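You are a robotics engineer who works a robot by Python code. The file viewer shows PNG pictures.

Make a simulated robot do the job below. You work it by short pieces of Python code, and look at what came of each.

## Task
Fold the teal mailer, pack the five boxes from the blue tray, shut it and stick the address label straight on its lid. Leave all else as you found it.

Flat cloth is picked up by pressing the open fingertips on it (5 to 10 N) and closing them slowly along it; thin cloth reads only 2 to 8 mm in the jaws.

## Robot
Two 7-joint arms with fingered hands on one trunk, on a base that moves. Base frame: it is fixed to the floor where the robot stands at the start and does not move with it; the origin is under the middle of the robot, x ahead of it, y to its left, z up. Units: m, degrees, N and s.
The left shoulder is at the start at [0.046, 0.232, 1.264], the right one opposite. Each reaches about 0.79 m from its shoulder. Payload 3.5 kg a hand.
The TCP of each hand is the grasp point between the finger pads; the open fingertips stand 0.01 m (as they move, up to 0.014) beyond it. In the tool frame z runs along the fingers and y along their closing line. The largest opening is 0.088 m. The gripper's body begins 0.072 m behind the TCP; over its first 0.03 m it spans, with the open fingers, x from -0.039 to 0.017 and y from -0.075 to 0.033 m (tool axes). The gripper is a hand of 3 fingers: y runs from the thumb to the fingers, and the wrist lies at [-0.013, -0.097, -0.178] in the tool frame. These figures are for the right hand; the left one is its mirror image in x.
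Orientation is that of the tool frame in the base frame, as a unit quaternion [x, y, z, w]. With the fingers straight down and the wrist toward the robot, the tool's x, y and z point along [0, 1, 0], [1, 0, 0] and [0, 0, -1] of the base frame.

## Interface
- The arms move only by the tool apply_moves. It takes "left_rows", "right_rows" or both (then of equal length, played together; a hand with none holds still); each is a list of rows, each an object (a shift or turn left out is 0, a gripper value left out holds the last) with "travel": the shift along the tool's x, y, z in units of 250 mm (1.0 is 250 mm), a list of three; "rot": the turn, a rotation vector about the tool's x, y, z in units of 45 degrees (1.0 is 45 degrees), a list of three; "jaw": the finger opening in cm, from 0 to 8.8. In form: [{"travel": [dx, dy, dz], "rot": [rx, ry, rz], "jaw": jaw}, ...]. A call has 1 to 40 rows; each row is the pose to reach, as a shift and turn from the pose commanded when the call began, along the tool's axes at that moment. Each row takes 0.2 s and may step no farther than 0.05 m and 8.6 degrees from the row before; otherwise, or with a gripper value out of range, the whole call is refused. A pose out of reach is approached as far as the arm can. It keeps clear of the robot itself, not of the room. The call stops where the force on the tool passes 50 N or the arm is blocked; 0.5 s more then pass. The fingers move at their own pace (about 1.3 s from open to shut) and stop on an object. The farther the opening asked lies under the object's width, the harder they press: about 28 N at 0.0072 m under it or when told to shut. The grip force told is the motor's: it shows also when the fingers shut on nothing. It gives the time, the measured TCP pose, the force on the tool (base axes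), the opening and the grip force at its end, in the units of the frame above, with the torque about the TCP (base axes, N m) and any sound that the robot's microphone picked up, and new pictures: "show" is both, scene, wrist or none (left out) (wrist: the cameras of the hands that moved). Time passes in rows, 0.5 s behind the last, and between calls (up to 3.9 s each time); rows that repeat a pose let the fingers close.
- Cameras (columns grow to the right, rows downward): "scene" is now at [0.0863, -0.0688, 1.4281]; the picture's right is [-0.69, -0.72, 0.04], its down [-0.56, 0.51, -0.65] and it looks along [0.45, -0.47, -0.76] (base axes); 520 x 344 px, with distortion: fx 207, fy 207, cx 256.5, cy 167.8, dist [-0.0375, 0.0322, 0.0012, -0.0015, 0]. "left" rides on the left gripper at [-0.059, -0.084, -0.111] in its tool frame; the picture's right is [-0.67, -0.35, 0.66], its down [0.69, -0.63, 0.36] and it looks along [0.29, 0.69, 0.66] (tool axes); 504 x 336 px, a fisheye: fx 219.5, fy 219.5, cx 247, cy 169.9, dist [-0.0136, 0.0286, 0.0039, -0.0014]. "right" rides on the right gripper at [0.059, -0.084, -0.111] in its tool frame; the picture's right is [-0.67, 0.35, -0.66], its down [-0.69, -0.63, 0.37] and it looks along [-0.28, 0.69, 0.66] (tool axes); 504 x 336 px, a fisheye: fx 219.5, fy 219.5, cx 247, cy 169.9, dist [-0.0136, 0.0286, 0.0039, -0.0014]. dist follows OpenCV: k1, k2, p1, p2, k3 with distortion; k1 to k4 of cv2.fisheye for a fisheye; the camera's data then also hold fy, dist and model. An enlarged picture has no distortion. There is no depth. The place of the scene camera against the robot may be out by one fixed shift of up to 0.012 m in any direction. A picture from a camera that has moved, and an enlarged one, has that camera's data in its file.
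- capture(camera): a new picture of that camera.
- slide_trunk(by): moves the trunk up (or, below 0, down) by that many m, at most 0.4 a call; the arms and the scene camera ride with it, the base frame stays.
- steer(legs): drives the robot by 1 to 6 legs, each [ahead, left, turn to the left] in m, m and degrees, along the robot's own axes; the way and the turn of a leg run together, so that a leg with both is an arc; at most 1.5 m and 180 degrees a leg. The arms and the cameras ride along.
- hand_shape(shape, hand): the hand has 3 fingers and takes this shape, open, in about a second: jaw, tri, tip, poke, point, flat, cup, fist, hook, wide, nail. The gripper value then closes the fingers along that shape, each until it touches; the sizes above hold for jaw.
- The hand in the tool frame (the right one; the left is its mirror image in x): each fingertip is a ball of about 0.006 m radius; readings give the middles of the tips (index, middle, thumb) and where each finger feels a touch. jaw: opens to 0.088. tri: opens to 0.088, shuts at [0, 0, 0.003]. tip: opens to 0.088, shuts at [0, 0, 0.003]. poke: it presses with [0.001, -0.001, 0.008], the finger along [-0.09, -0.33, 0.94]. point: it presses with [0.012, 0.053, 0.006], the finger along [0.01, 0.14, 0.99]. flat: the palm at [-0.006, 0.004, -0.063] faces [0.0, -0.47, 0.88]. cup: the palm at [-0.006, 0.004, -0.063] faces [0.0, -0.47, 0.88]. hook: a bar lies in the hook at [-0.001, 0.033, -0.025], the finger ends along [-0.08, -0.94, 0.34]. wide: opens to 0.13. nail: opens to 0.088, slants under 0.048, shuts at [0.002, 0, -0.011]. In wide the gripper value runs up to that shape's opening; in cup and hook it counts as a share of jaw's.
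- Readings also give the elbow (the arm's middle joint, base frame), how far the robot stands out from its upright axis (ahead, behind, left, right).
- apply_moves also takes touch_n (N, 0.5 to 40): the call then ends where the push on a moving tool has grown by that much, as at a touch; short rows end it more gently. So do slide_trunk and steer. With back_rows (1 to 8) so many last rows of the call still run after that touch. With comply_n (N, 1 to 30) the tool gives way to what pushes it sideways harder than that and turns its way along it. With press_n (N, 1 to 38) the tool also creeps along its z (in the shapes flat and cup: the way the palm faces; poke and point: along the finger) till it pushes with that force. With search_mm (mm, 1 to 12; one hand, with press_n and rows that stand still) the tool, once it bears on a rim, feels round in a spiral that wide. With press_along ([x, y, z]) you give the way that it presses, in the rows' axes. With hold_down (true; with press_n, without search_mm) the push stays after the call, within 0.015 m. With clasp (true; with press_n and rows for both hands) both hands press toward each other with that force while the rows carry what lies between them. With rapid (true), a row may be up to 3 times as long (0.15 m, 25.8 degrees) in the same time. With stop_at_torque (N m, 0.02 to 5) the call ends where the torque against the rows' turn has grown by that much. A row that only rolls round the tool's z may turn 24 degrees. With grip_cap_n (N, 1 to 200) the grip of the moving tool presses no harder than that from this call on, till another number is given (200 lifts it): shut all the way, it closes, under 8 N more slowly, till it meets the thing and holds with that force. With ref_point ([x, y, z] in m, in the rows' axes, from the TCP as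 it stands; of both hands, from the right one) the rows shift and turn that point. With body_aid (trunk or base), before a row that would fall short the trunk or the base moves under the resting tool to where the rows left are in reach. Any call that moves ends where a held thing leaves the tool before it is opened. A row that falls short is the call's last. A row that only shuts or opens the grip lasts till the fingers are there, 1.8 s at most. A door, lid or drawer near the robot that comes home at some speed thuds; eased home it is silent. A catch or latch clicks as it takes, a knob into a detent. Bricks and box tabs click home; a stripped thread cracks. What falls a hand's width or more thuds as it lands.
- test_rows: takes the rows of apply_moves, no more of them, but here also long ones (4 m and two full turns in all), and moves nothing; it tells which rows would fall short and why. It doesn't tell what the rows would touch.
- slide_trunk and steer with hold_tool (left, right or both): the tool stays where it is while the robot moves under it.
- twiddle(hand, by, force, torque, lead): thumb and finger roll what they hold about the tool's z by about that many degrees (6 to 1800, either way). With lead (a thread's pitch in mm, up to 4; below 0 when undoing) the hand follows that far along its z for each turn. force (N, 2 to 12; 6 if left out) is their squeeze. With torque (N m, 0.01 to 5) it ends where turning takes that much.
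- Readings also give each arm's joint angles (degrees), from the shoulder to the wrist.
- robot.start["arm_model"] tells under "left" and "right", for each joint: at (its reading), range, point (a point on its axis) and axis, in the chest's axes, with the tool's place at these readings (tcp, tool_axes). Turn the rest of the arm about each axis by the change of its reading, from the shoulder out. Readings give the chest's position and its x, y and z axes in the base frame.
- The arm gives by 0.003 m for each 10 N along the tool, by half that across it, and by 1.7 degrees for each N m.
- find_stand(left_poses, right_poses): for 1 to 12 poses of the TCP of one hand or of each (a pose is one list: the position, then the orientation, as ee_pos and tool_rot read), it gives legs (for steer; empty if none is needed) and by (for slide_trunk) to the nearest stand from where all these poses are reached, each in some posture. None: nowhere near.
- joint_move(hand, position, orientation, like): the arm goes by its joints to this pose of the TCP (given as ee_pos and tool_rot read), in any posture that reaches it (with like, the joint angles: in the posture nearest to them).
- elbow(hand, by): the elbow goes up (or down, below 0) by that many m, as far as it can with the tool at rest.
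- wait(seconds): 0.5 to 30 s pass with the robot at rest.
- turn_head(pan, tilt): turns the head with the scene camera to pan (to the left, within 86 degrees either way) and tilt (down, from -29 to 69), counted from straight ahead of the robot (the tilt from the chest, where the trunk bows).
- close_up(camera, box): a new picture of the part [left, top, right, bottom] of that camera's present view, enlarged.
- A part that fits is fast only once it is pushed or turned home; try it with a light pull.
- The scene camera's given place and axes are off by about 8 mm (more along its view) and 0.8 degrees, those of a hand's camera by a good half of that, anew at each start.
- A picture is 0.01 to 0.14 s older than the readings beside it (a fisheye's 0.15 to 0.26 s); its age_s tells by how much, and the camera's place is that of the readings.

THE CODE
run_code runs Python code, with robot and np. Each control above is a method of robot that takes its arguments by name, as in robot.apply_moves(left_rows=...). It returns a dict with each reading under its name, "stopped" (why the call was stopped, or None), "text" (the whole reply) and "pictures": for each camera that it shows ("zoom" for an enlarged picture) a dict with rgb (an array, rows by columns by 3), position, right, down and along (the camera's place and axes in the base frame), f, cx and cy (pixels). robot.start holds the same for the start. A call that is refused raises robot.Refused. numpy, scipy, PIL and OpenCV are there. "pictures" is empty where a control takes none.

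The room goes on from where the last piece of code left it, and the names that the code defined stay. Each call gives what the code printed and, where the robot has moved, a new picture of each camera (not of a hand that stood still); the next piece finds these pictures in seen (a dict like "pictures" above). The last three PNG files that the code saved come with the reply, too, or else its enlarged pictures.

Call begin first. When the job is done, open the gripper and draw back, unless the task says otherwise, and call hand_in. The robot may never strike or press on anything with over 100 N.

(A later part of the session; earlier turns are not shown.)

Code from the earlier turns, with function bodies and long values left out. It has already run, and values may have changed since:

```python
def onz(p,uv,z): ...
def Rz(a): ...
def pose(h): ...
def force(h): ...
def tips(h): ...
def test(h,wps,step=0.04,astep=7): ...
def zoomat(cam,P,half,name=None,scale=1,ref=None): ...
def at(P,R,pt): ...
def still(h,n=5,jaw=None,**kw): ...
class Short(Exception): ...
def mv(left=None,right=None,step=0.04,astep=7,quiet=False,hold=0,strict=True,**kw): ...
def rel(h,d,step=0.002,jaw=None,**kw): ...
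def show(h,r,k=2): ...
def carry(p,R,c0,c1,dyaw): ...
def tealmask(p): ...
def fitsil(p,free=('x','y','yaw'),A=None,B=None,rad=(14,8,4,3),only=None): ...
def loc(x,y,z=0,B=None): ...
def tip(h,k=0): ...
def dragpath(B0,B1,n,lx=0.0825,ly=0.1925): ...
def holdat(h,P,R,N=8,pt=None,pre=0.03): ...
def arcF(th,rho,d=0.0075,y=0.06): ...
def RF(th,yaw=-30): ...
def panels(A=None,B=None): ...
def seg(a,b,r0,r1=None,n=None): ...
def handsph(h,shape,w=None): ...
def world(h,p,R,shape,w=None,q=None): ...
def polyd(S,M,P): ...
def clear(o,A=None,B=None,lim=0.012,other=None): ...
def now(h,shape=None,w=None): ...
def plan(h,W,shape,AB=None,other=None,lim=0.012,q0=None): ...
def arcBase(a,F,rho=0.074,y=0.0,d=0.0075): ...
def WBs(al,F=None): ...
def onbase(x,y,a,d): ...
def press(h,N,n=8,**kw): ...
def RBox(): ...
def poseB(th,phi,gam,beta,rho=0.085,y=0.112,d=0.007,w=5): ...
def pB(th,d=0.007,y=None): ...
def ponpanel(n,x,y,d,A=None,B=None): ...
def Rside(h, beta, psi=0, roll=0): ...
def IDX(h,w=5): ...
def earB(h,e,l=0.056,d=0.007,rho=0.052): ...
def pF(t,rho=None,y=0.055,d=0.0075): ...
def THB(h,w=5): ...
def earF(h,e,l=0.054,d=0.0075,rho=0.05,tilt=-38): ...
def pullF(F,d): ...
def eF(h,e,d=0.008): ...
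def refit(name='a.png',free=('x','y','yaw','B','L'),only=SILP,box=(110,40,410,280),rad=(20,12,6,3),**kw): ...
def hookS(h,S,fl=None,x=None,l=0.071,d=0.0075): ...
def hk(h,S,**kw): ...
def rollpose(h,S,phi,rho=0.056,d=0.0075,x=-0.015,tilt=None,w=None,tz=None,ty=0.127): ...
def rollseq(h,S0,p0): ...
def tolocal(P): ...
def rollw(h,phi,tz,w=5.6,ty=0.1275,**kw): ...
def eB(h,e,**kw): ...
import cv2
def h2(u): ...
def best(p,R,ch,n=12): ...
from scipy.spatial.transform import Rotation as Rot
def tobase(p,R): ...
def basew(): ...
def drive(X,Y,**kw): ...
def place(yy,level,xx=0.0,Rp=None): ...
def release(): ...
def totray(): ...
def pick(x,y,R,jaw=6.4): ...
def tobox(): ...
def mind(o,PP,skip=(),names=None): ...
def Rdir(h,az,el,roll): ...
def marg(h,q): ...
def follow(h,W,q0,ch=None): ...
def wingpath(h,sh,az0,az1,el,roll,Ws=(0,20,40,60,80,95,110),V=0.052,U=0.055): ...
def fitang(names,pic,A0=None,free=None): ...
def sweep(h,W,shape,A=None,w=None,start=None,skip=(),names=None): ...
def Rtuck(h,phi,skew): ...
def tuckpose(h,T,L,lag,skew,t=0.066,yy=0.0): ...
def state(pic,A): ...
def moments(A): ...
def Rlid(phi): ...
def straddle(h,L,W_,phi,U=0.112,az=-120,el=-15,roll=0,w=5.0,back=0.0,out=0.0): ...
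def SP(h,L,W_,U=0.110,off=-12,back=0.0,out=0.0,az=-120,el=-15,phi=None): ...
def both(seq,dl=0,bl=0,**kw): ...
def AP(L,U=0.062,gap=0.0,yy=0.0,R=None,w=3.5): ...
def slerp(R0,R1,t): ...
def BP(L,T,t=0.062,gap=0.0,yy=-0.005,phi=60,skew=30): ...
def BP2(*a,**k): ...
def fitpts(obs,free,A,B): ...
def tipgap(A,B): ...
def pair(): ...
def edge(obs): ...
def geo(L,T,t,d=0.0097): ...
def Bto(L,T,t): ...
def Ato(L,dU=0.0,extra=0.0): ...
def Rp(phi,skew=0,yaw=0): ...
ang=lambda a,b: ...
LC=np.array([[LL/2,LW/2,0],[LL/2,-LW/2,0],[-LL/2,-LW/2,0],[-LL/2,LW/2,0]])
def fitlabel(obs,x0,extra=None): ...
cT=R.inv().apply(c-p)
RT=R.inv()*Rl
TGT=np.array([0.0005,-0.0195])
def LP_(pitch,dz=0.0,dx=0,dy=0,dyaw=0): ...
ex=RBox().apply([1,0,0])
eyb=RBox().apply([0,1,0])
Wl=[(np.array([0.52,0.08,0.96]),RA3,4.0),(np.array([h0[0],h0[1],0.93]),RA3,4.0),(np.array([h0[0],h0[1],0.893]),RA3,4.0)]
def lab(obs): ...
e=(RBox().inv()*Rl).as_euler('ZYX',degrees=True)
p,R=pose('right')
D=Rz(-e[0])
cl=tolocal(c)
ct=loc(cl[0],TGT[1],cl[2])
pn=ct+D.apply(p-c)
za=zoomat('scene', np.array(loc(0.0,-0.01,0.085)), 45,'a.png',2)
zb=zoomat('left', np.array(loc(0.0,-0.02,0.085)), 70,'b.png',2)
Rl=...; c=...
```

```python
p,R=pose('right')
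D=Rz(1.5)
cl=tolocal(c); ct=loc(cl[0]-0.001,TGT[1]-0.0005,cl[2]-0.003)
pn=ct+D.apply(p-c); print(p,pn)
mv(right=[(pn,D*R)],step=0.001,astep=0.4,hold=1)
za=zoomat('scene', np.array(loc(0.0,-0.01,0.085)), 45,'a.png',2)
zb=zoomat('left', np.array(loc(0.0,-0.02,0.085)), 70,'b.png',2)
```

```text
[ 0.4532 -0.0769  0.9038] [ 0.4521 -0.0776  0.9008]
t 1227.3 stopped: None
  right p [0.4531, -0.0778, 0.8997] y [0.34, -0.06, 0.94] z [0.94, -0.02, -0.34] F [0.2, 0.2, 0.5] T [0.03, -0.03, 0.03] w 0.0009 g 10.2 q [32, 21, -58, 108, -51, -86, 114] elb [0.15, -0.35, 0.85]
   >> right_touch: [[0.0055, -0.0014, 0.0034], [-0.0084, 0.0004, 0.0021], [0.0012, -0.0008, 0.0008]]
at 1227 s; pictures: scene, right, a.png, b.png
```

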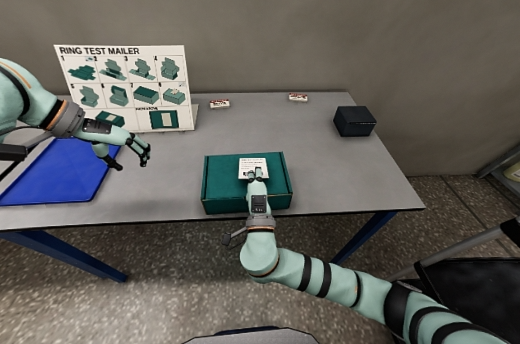

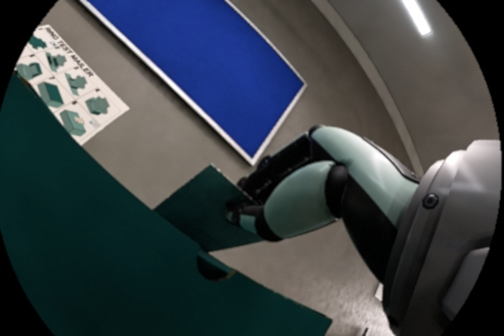

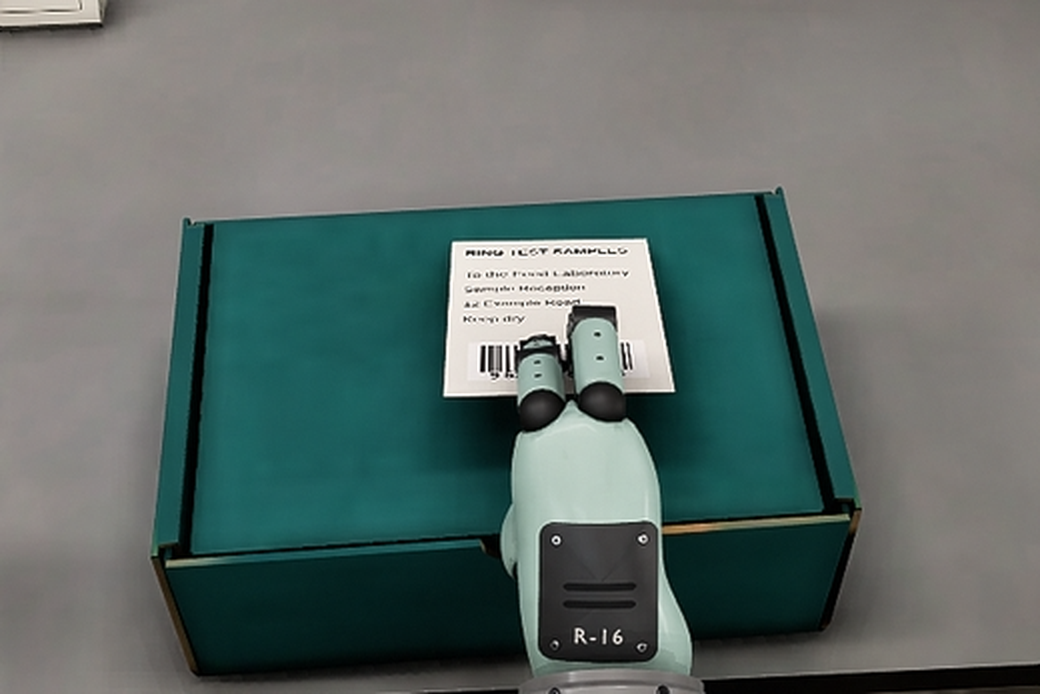

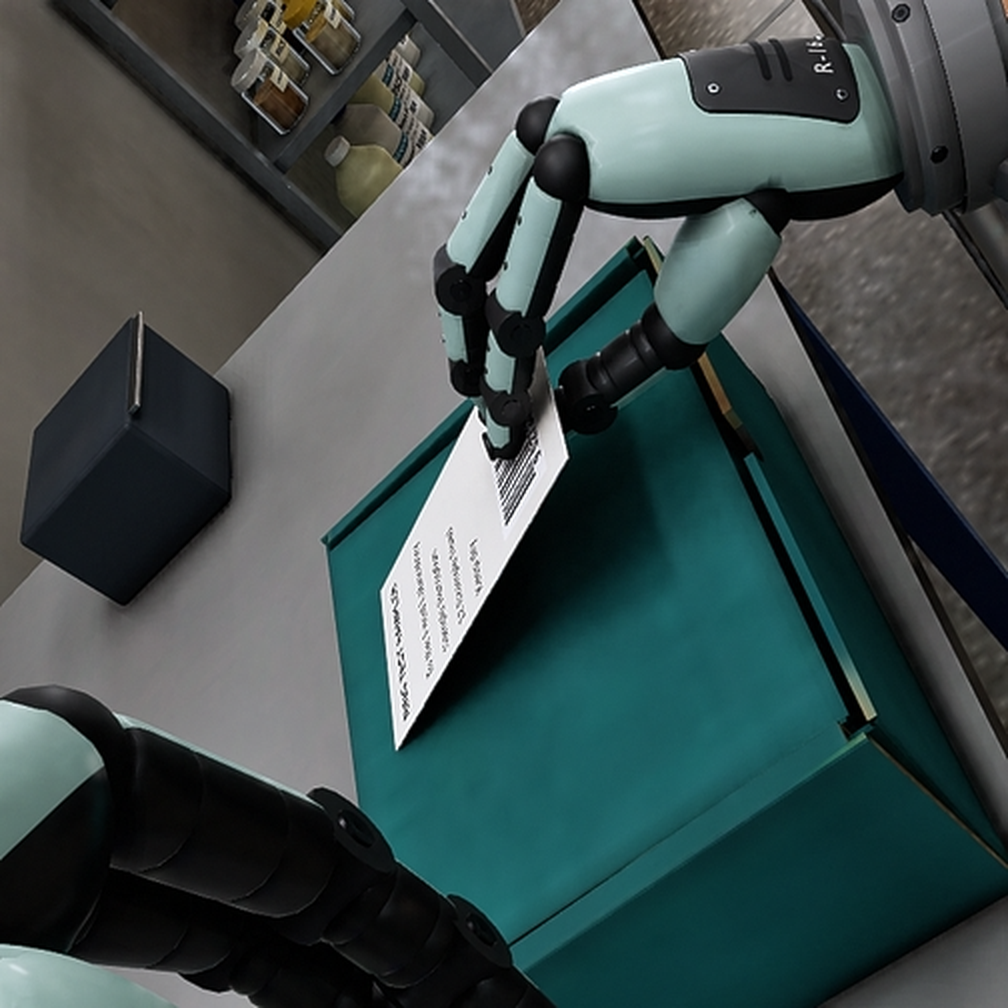

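```python
def corners(pic):
    im=pic['rgb'].astype(float); mn=im.min(2); mx=im.max(2)
    m=((mn>165)&(im[...,0]>=im[...,1]-6)).astype(np.uint8)
    m[:,:150]=0; m[:95]=0; m[240:]=0; m[:,400:]=0
    m=cv2.morphologyEx(m,cv2.MORPH_CLOSE,np.ones((3,3),np.uint8))
    n,l,st,_=cv2.connectedComponentsWithStats(m); k=1+np.argmax(st[1:,4])
    ys,xs=np.nonzero(l==k); P=np.c_[xs,ys].astype(float)
    out=[]
    for d in [(-1,-1),(1,-1),(1,1),(-1,1)]:
        s=P@np.array(d); q=P[s>=s.max()-0.1].mean(0)+0.5*np.array(d); out.append(tuple(q*2+0.5))
    return out
def look(show=True):
    global za
    za=zoomat('scene', np.array(loc(0.0,-0.01,0.085)), 45,'a.png' if show else None,2)
    cs=corners(za); print([tuple(np.round(q)) for q in cs])
    F=[tolocal(onz(za,h2(q),0.8662)[0]) for q in cs[:2]]
    print('far edge',F[0].round(4),F[1].round(4),'yaw',np.degrees(np.arctan2(F[1][0]-F[0][0],F[0][1]-F[1][1])).round(2))
    return lab([(za,k,cs[k],1) for k in range(4)])
c,Rl=look()
p,R=pose('right')
mv(right=[(p,Rz(1.5)*R)],step=0.001,astep=0.4,hold=1)
c,Rl=look()
```

```text
[(np.float64(454.0), np.float64(244.0)), (np.float64(646.0), np.float64(240.0)), (np.float64(674.0), np.float64(392.0)), (np.float64(444.0), np.float64(396.0))]
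far edge [0.0563 0.0142 0.0862] [ 0.0529 -0.061   0.0862] yaw -2.55
fit [ 0.0034 -0.0207  0.104 ] [-3.051  20.6767 -0.1381] [-0.2 -0.2  0.2  0.2 -0.1 -0.2  0.1  0.2]
0 [0.0588 0.0144 0.0837]
1 [ 0.0549 -0.0615  0.0839]
2 [-0.0521 -0.0558  0.1243]
3 [-0.0481  0.0201  0.1241]
t 1228.4 stopped: None
  right p [0.4518, -0.0773, 0.8995] y [0.34, -0.04, 0.94] z [0.94, 0.01, -0.34] F [0.4, -0.8, 1.2] T [-0.01, -0.06, 0.00] w 0.0006 g 9.8 q [32, 22, -59, 109, -51, -85, 114] elb [0.14, -0.36, 0.85]
   >> right_touch: [[0.0059, -0.0006, 0.0031], [-0.0093, 0.0002, 0.0022], [0.0014, -0.0008, 0.0025]]
[(np.float64(450.0), np.float64(246.0)), (np.float64(642.0), np.float64(240.0)), (np.float64(674.0), np.float64(394.0)), (np.float64(444.0), np.float64(400.0))]
far edge [0.0553 0.0158 0.0862] [ 0.053  -0.0595  0.0862] yaw -1.74
fit [ 0.0035 -0.0201  0.1026] [-2.1158 20.1456 -0.1021] [-0.1 -0.1  0.1  0.2 -0.1 -0.1  0.1  0.1]
0 [0.0586 0.0159 0.0829]
1 [ 0.0558 -0.0601  0.083 ]
2 [-0.0516 -0.0561  0.1224]
3 [-0.0488  0.0198  0.1223]
at 1228 s; pictures: scene, a.png
```

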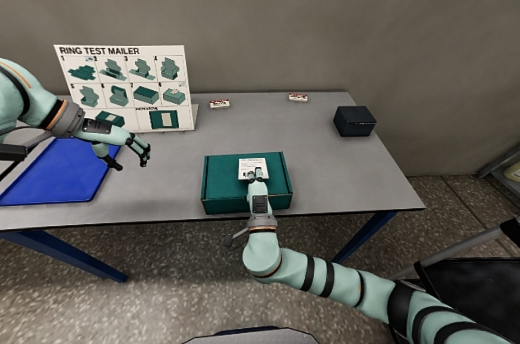

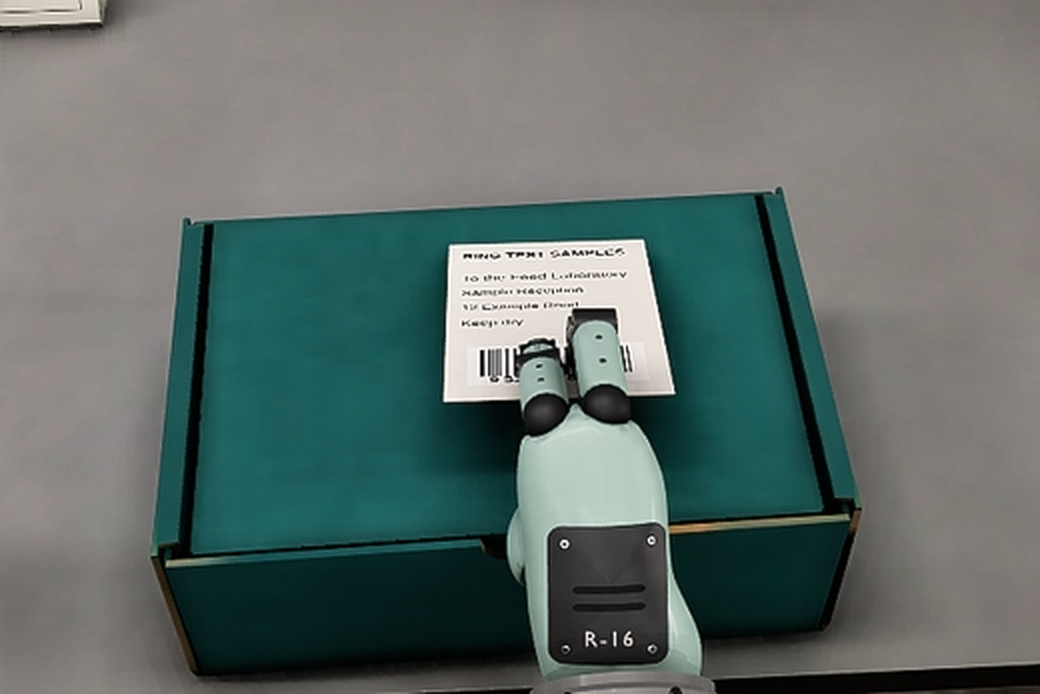

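```python
for i in range(3):
    e=(RBox().inv()*Rl).as_euler('ZYX',degrees=True)[0]
    if abs(e)<0.7: break
    p,R=pose('right')
    mv(right=[(p+[0.0004,-0.0003,0],Rz(np.clip(-e*0.6,-1.2,1.2))*R)],step=0.001,astep=0.4,hold=1)
    c,Rl=look()
```

```text
t 1229.5 stopped: None
  right p [0.4537, -0.0785, 0.9008] y [0.35, -0.04, 0.94] z [0.94, 0.02, -0.35] F [-0.4, -0.1, -0.4] T [-0.00, -0.02, 0.02] w 0.0002 g 9.9 q [33, 24, -60, 109, -50, -85, 115] elb [0.15, -0.36, 0.86]
   >> right_touch: [[0.0059, 0.0004, 0.0028], [-0.0092, 0.0001, 0.0033], [0.0017, -0.0008, 0.0016]]
[(np.float64(440.0), np.float64(246.0)), (np.float64(634.0), np.float64(236.0)), (np.float64(676.0), np.float64(382.0)), (np.float64(448.0), np.float64(398.0))]
far edge [0.0554 0.0197 0.0862] [ 0.0552 -0.0565  0.0862] yaw -0.14
fit [ 0.0027 -0.0188  0.1059] [ 0.3266 21.1044  0.1517] [ 0.3  0.2 -0.3 -0.2  0.2  0.2 -0.2 -0.1]
0 [0.056  0.0195 0.0854]
1 [ 0.0563 -0.0565  0.0852]
2 [-0.0505 -0.0571  0.1265]
3 [-0.0509  0.0189  0.1266]
at 1230 s; pictures: scene, a.png
```

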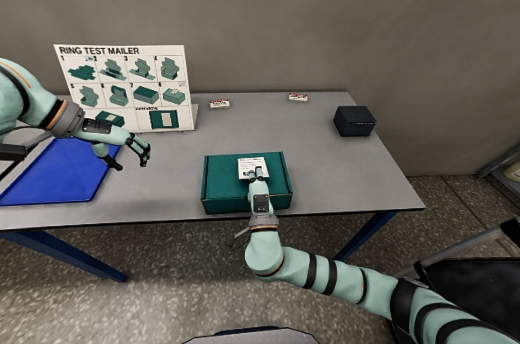

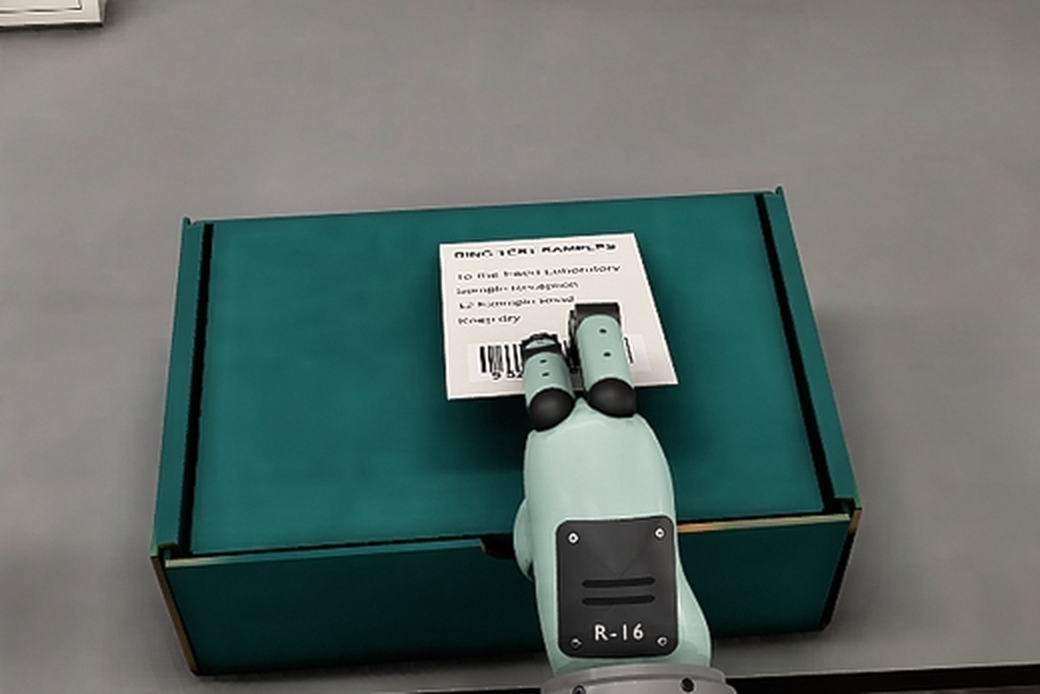

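```python
print(Wl, test('left',Wl))
mv(left=Wl,step=0.03,hold=1)
print(tips('left')); print([tolocal(t).round(4) for t in tips('left')])
za=zoomat('scene', np.array(loc(0.0,-0.01,0.085)), 45,'a.png',2)
zb=zoomat('left', np.array(loc(0.03,-0.02,0.09)), 70,'b.png',2)
```

```text
[(array([0.52, 0.08, 0.96]), Rotation.from_matrix(array([[ 0.9912,  0.1323,  0.    ],
                            [ 0.1323, -0.9912,  0.    ],
                            [ 0.    ,  0.    , -1.    ]])), 4.0), (array([ 0.538 , -0.0761,  0.93  ]), Rotation.from_matrix(array([[ 0.9912,  0.1323,  0.    ],
                            [ 0.1323, -0.9912,  0.    ],
                            [ 0.    ,  0.    , -1.    ]])), 4.0), (array([ 0.538 , -0.0761,  0.893 ]), Rotation.from_matrix(array([[ 0.9912,  0.1323,  0.    ],
                            [ 0.1323, -0.9912,  0.    ],
                            [ 0.    ,  0.    , -1.    ]])), 4.0)] every row is in reach
left fingertips at the last pose, as now bent (base frame): [[0.447, -0.315, 0.89], [0.46, -0.319, 0.89], [0.465, -0.271, 0.891]]
t 1232.6 stopped: None
  left p [0.5398, -0.0787, 0.8935] y [0.14, -0.99, 0.00] z [0.00, -0.00, -1.00] F [0.2, -0.0, 0.2] T [0.01, 0.02, -0.01] w 0.0392 g 0.1 q [75, 14, -32, 57, 98, -93, -14] elb [0.30, 0.18, 1.02]
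   >> right_touch: [[0.0048, 0.0003, 0.003], [-0.0086, -0.0004, 0.0029], [0.002, -0.0017, 0.0022]]
[[ 0.5387 -0.1055  0.8902]
 [ 0.5522 -0.1036  0.8903]
 [ 0.5369 -0.0513  0.8916]]
[array([ 0.0469, -0.049 ,  0.1102]), array([ 0.0604, -0.0474,  0.1103]), array([0.0465, 0.0053, 0.1116])]
at 1233 s; pictures: scene, left, a.png, b.png
```

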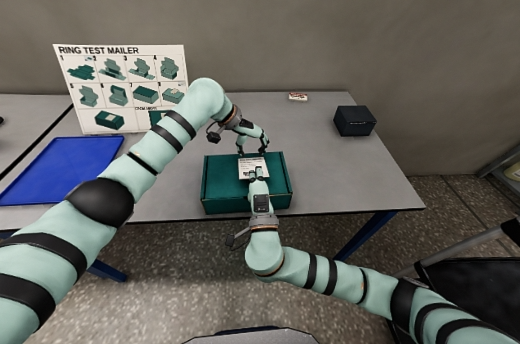

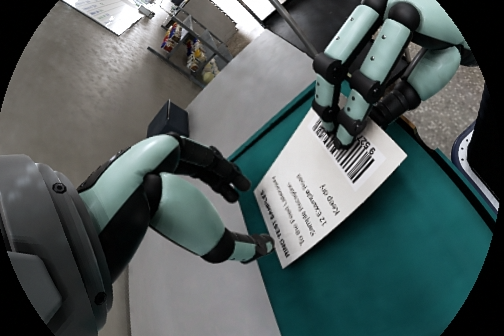

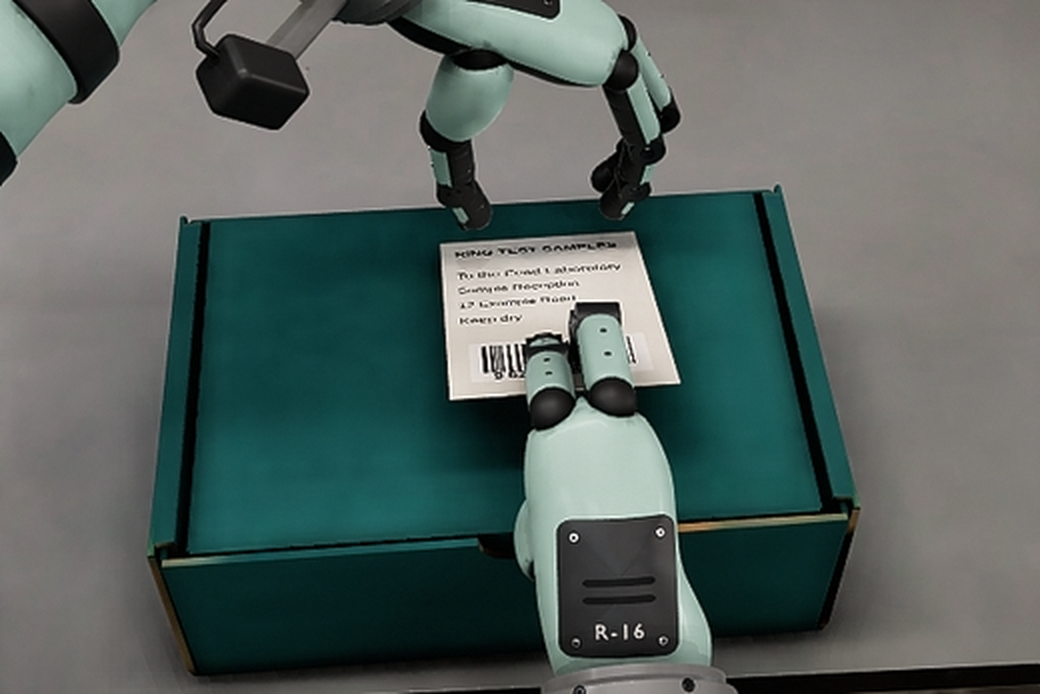

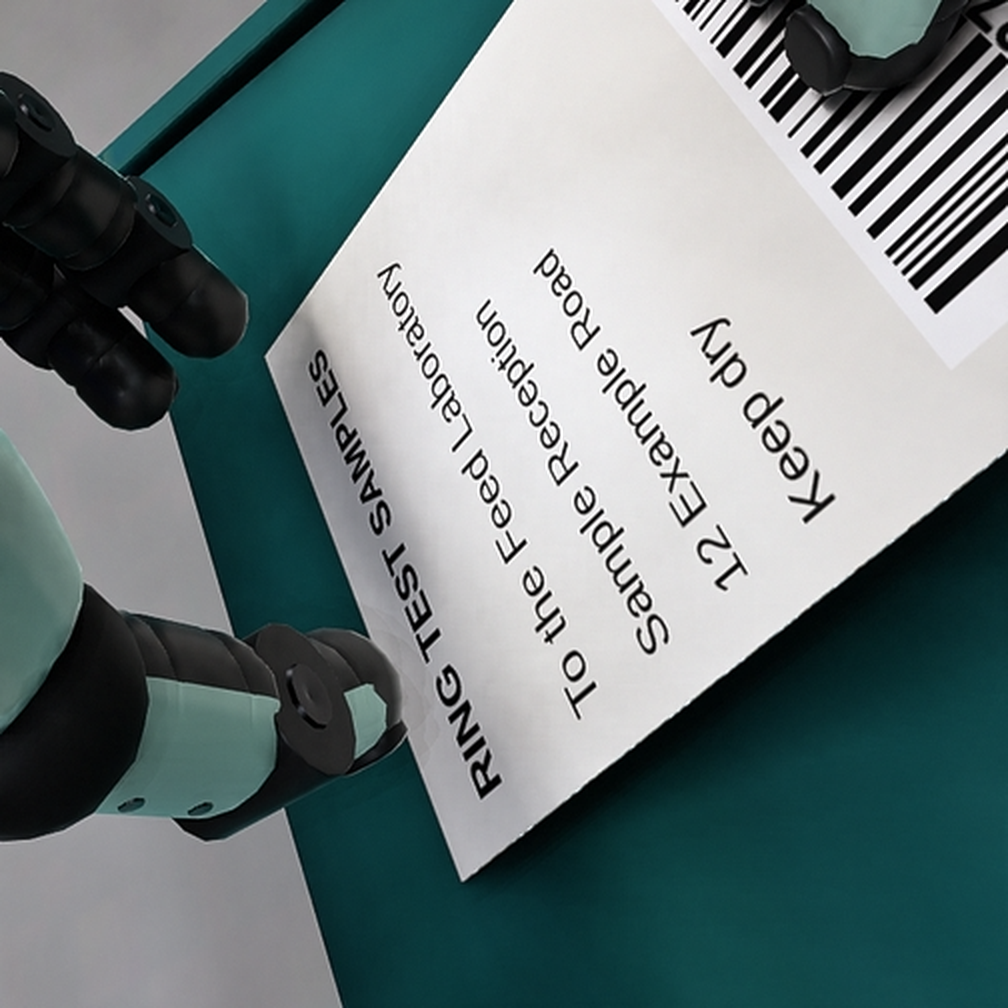

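```python
p,R=pose('left')
mv(left=[(p+[-0.003,0.003,-0.006],R)],step=0.004,hold=1)
p,R=pose('left')
r=mv(left=[(p+[0,0,-0.009],R)],step=0.0015,touch_n=2.5)
print([tolocal(t).round(4) for t in tips('left')]); print(force('left'),force('right'))
za=zoomat('scene', np.array(loc(0.0,-0.01,0.085)), 45,'a.png',2)
zb=zoomat('left', np.array(loc(0.03,-0.02,0.09)), 70,'b.png',2)
```

```text
t 1233.3 stopped: None
  left p [0.5355, -0.0754, 0.8869] y [0.14, -0.99, 0.00] z [-0.00, -0.00, -1.00] F [0.8, -0.2, -0.2] T [-0.00, -0.02, -0.02] w 0.0392 g 0.0 q [74, 14, -32, 59, 97, -92, -14] elb [0.31, 0.19, 1.01]
   >> right_touch: [[0.0052, 0.0, 0.0026], [-0.0089, -0.0002, 0.0026], [0.0004, -0.0009, 0.002]]
t 1234.9 stopped: stopped in row 6 (left hand): the force on the tool changed by as much as was asked; the commanded pose now lies on the row's line, as far along as the tool got
  left p [0.5370, -0.0744, 0.8817] y [0.14, -0.99, 0.00] z [0.00, -0.00, -1.00] F [-0.5, 0.1, 1.4] T [-0.01, 0.02, 0.03] w 0.04 g 0.0 q [74, 14, -32, 58, 97, -92, -15] elb [0.30, 0.19, 1.01]
   >> right_touch: [[0.0048, -0.0002, 0.0025], [-0.0084, 0.0005, 0.0034], [0.0014, -0.0013, 0.0027]]
   >> stopped in row 6 (left hand): the force on the tool changed by as much as was asked; the commanded pose now lies on the row's line, as far along as the tool got
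[array([ 0.0441, -0.0446,  0.0984]), array([ 0.0577, -0.043 ,  0.0985]), array([0.0438, 0.0097, 0.0998])]
[-0.4883  0.1075  1.4   ] [ 1.0594 -0.3971 -0.1   ]
at 1235 s; pictures: scene, left, a.png, b.png
```

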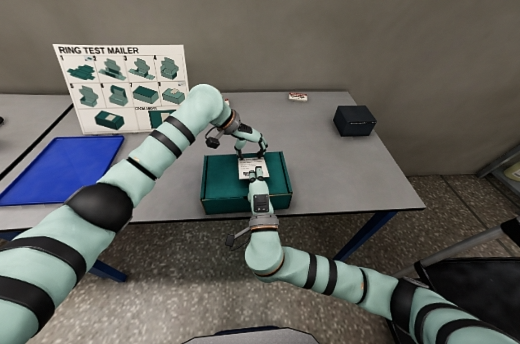

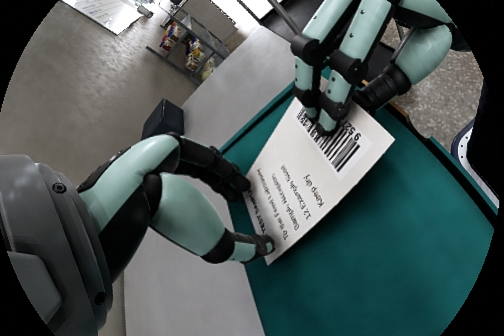

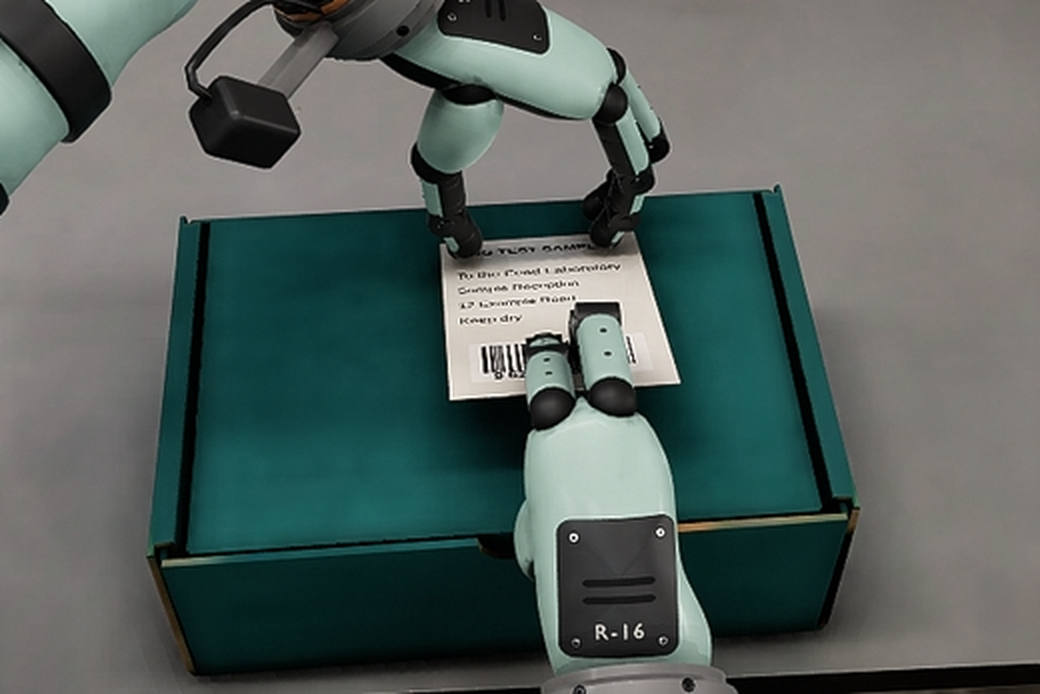

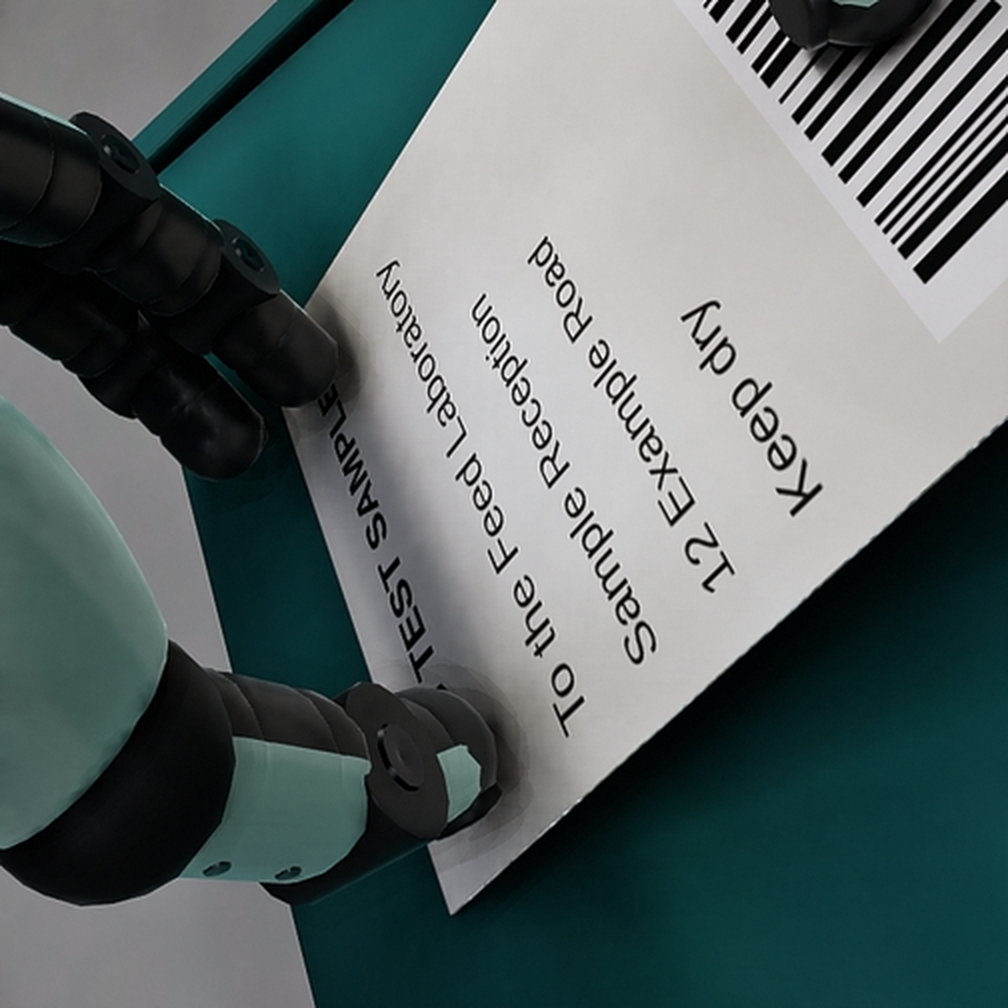

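```python
press('left',2.5)
print([tolocal(t).round(4) for t in tips('left')])
still('right',3,jaw=0.9)
print([tolocal(t).round(4) for t in tips('right')])
p,R=pose('right'); T=tips('right')[2]
D=Rot.from_rotvec(np.radians(10)*np.array(eyb))
pn=T+D.apply(p-T)-0.006*np.array(ex)+[0,0,-0.006]
print(test('right',[(pn,D*R)]))
za=zoomat('scene', np.array(loc(0.0,-0.01,0.085)), 45,'a.png',2)
zb=zoomat('left', np.array(loc(-0.03,-0.02,0.1)), 90,'b.png',2)
```

```text
t 1236.8 stopped: None
  left p [0.5369, -0.0740, 0.8815] y [0.14, -0.99, 0.00] z [0.00, 0.00, -1.00] F [0.5, -0.1, 1.7] T [0.04, -0.00, -0.03] w 0.04 g 0.0 q [74, 14, -32, 58, 97, -92, -15] elb [0.30, 0.19, 1.01]
   >> left_mean force: [0.29, -0.58, 2.72]
   >> left_still pressing with: 2.5
   >> left_touch: [-, -, [-0.0023, -0.0298, 0.01]]
   >> right_mean force: [-0.01, 0.17, -0.41]
   >> right_touch: [[0.005, 0.0, 0.0038], [-0.0095, -0.0001, 0.0031], [0.0004, -0.0008, 0.0027]]
[array([ 0.0441, -0.0442,  0.0981]), array([ 0.0576, -0.0426,  0.0982]), array([0.0431, 0.0098, 0.0984])]
t 1238.5 stopped: None
  right p [0.4528, -0.0795, 0.9004] y [0.35, -0.04, 0.94] z [0.94, 0.03, -0.35] F [-1.1, 0.5, -1.3] T [0.00, -0.03, 0.00] w 0.01 g 0.0 q [33, 24, -60, 109, -50, -85, 114] elb [0.15, -0.36, 0.86]
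   >> left_mean force: [0.26, -0.46, 1.47]
   >> left_still pressing with: 2.5
   >> left_touch: [-, -, [-0.003, -0.0303, 0.0096]]
   >> right_mean force: [-0.16, 0.09, -0.25]
   >> right_touch: [-, -, [0.0005, -0.0043, 0.0019]]
[array([-0.0325, -0.0157,  0.1288]), array([-0.0318, -0.0302,  0.1276]), array([-0.0405, -0.0201,  0.1108])]
every row is in reach
right fingertips at the last pose, as now bent (base frame): [[0.385, -0.257, 0.901], [0.379, -0.269, 0.9], [0.373, -0.256, 0.884]]
at 1238 s; pictures: scene, right, a.png, b.png
```

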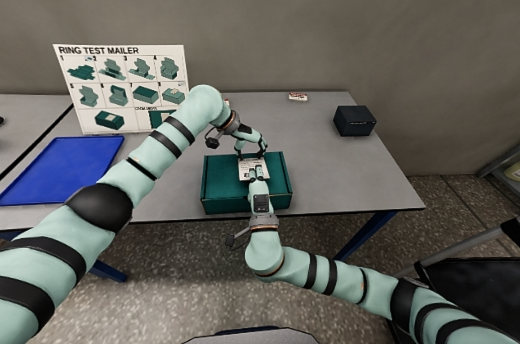

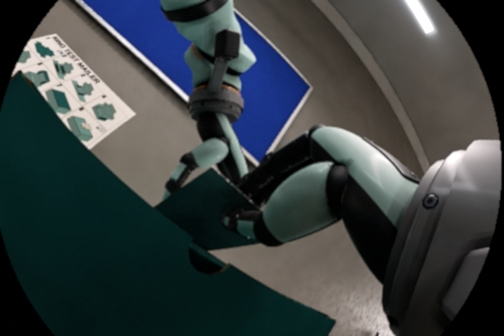

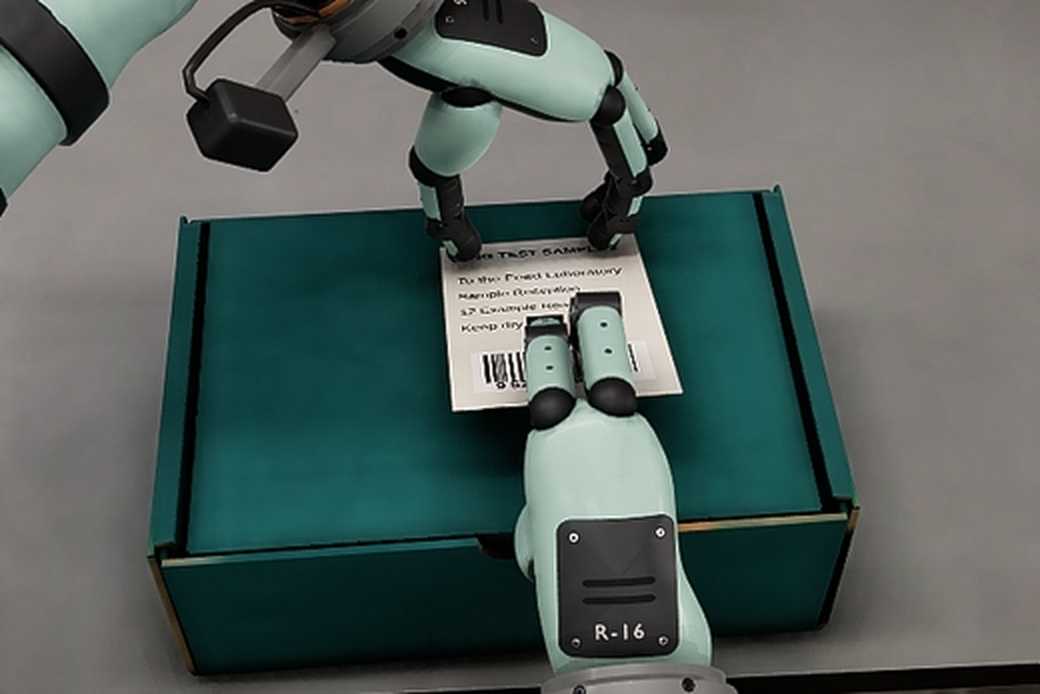

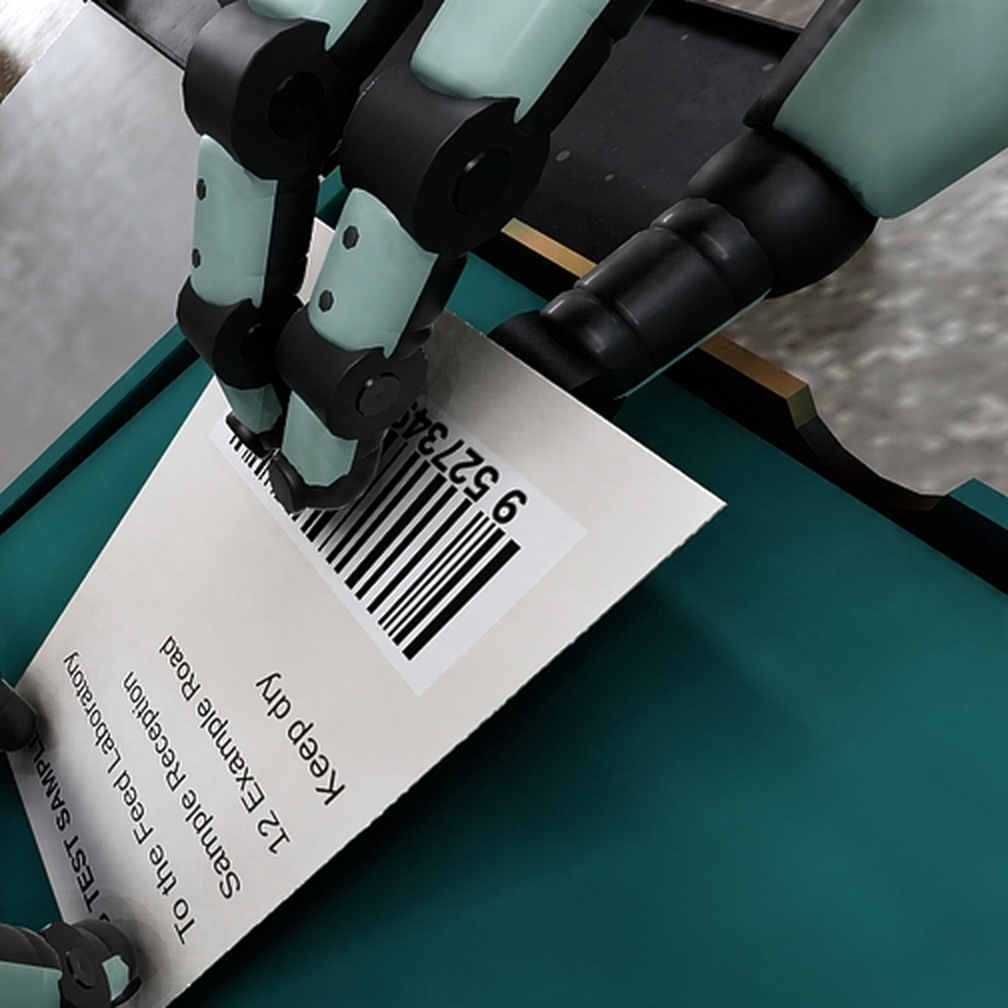

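```python
r=mv(right=[(pn,D*R)],step=0.001,astep=1,hold=3,touch_n=4)
print([tolocal(t).round(4) for t in tips('left')]);print([tolocal(t).round(4) for t in tips('right')])
za=zoomat('scene', np.array(loc(0.0,-0.01,0.085)), 45,'a.png',2)
zb=zoomat('left', np.array(loc(-0.03,-0.02,0.1)), 90,'b.png',2)
```

```text
t 1241.5 stopped: None
  right p [0.4494, -0.0800, 0.8930] y [0.50, -0.03, 0.87] z [0.87, 0.03, -0.50] F [0.3, 0.6, -0.4] T [0.01, 0.00, -0.03] w 0.0101 g 0.1 q [31, 23, -56, 115, -38, -84, 104] elb [0.14, -0.36, 0.86]
   >> left_mean force: [-0.3, 0.09, 2.61]
   >> left_still pressing with: 2.5
   >> left_touch: [-, -, [-0.0045, -0.029, 0.0094]]
   >> right_mean force: [-0.04, 0.16, -0.07]
   >> right_touch: [-, -, [0.0, -0.005, 0.0005]]
[array([ 0.0443, -0.0449,  0.0963]), array([ 0.0578, -0.0434,  0.0964]), array([0.0433, 0.0091, 0.0966])]
[array([-0.0346, -0.0161,  0.1203]), array([-0.0341, -0.0305,  0.119 ]), array([-0.045 , -0.0209,  0.1027])]
at 1242 s; pictures: scene, right, a.png, b.png
```

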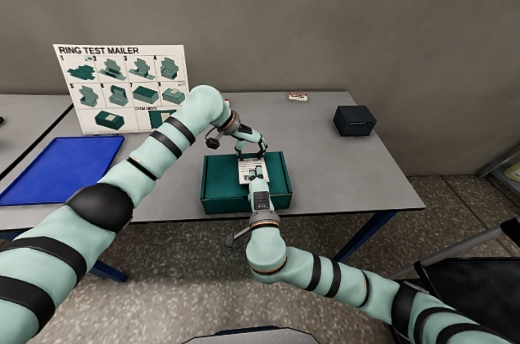

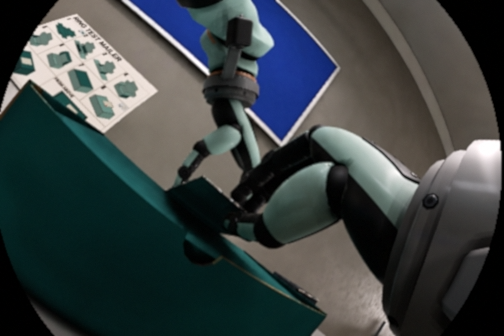

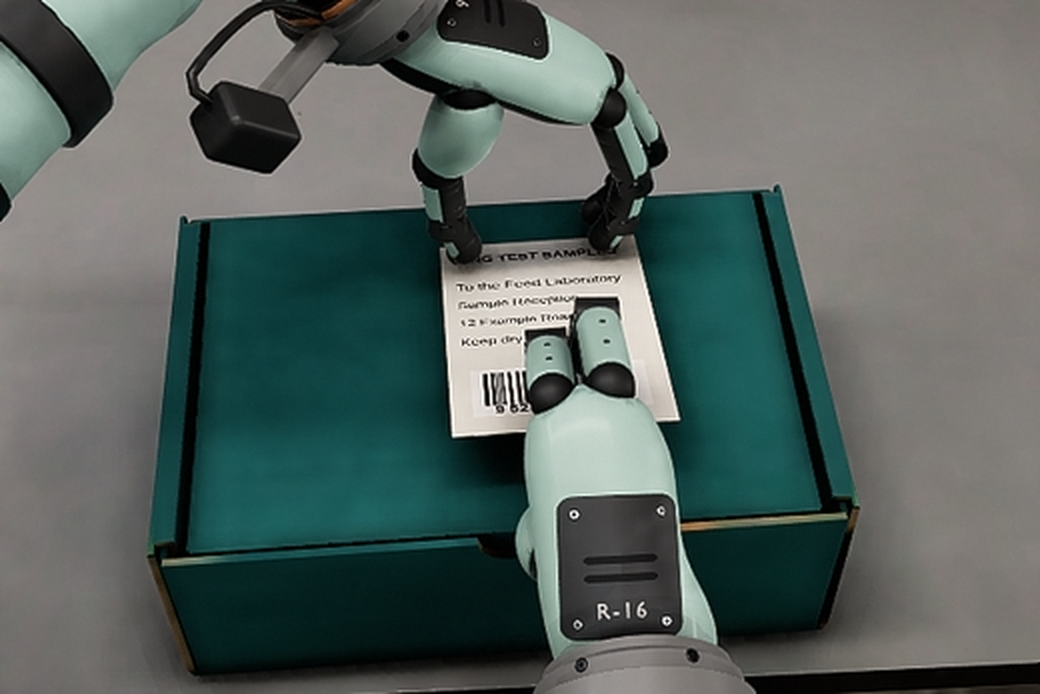

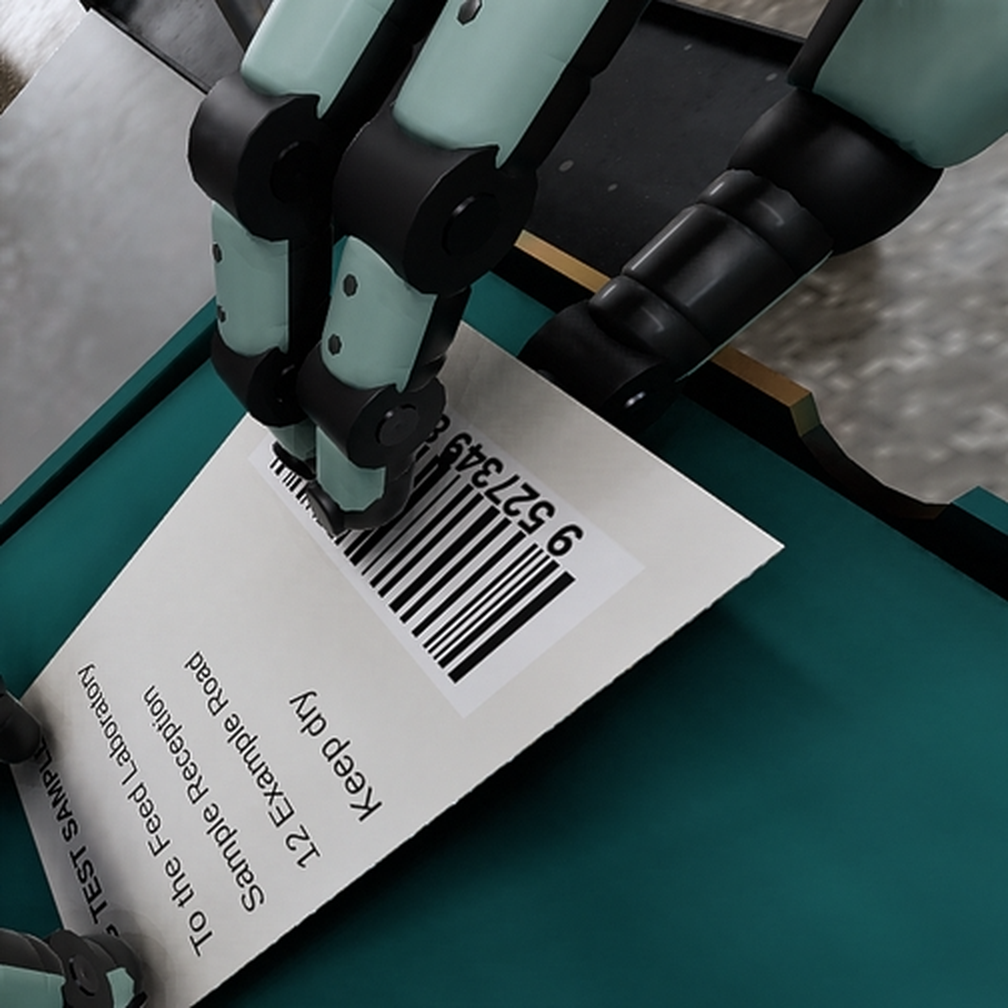

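```python
p,R=pose('right'); e_=np.array(ex)
W_=[(p-0.005*e_+[0,0,-0.006],R),(p-0.020*e_+[0,0,-0.006],R)]
print(test('right',W_))
r=mv(right=W_,step=0.001,hold=3,touch_n=4)
print([tolocal(t).round(4) for t in tips('left')]);print([tolocal(t).round(4) for t in tips('right')])
za=zoomat('scene', np.array(loc(0.0,-0.01,0.085)), 45,'a.png',2)
zb=zoomat('left', np.array(loc(-0.03,-0.02,0.1)), 90,'b.png',2)
```

```text
every row is in reach
right fingertips at the last pose, as now bent (base frame): [[0.366, -0.249, 0.895], [0.36, -0.262, 0.894], [0.354, -0.248, 0.878]]
t 1247.0 stopped: None
  right p [0.4296, -0.0803, 0.8877] y [0.50, -0.03, 0.87] z [0.87, 0.03, -0.50] F [-0.0, -0.1, 0.7] T [-0.02, 0.01, 0.00] w 0.0096 g 0.0 q [29, 23, -58, 117, -40, -86, 105] elb [0.13, -0.36, 0.85]
   >> left_mean force: [0.06, -0.25, 2.08]
   >> left_still pressing with: 2.5
   >> left_touch: [-, -, [-0.0026, -0.03, 0.01]]
   >> right_mean force: [-0.28, -0.43, 0.04]
[array([ 0.0432, -0.0453,  0.0937]), array([ 0.0568, -0.0437,  0.0938]), array([0.0416, 0.0079, 0.0946])]
[array([-0.0545, -0.0158,  0.115 ]), array([-0.0539, -0.0303,  0.1137]), array([-0.0649, -0.0205,  0.0975])]
at 1247 s; pictures: scene, right, a.png, b.png
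```

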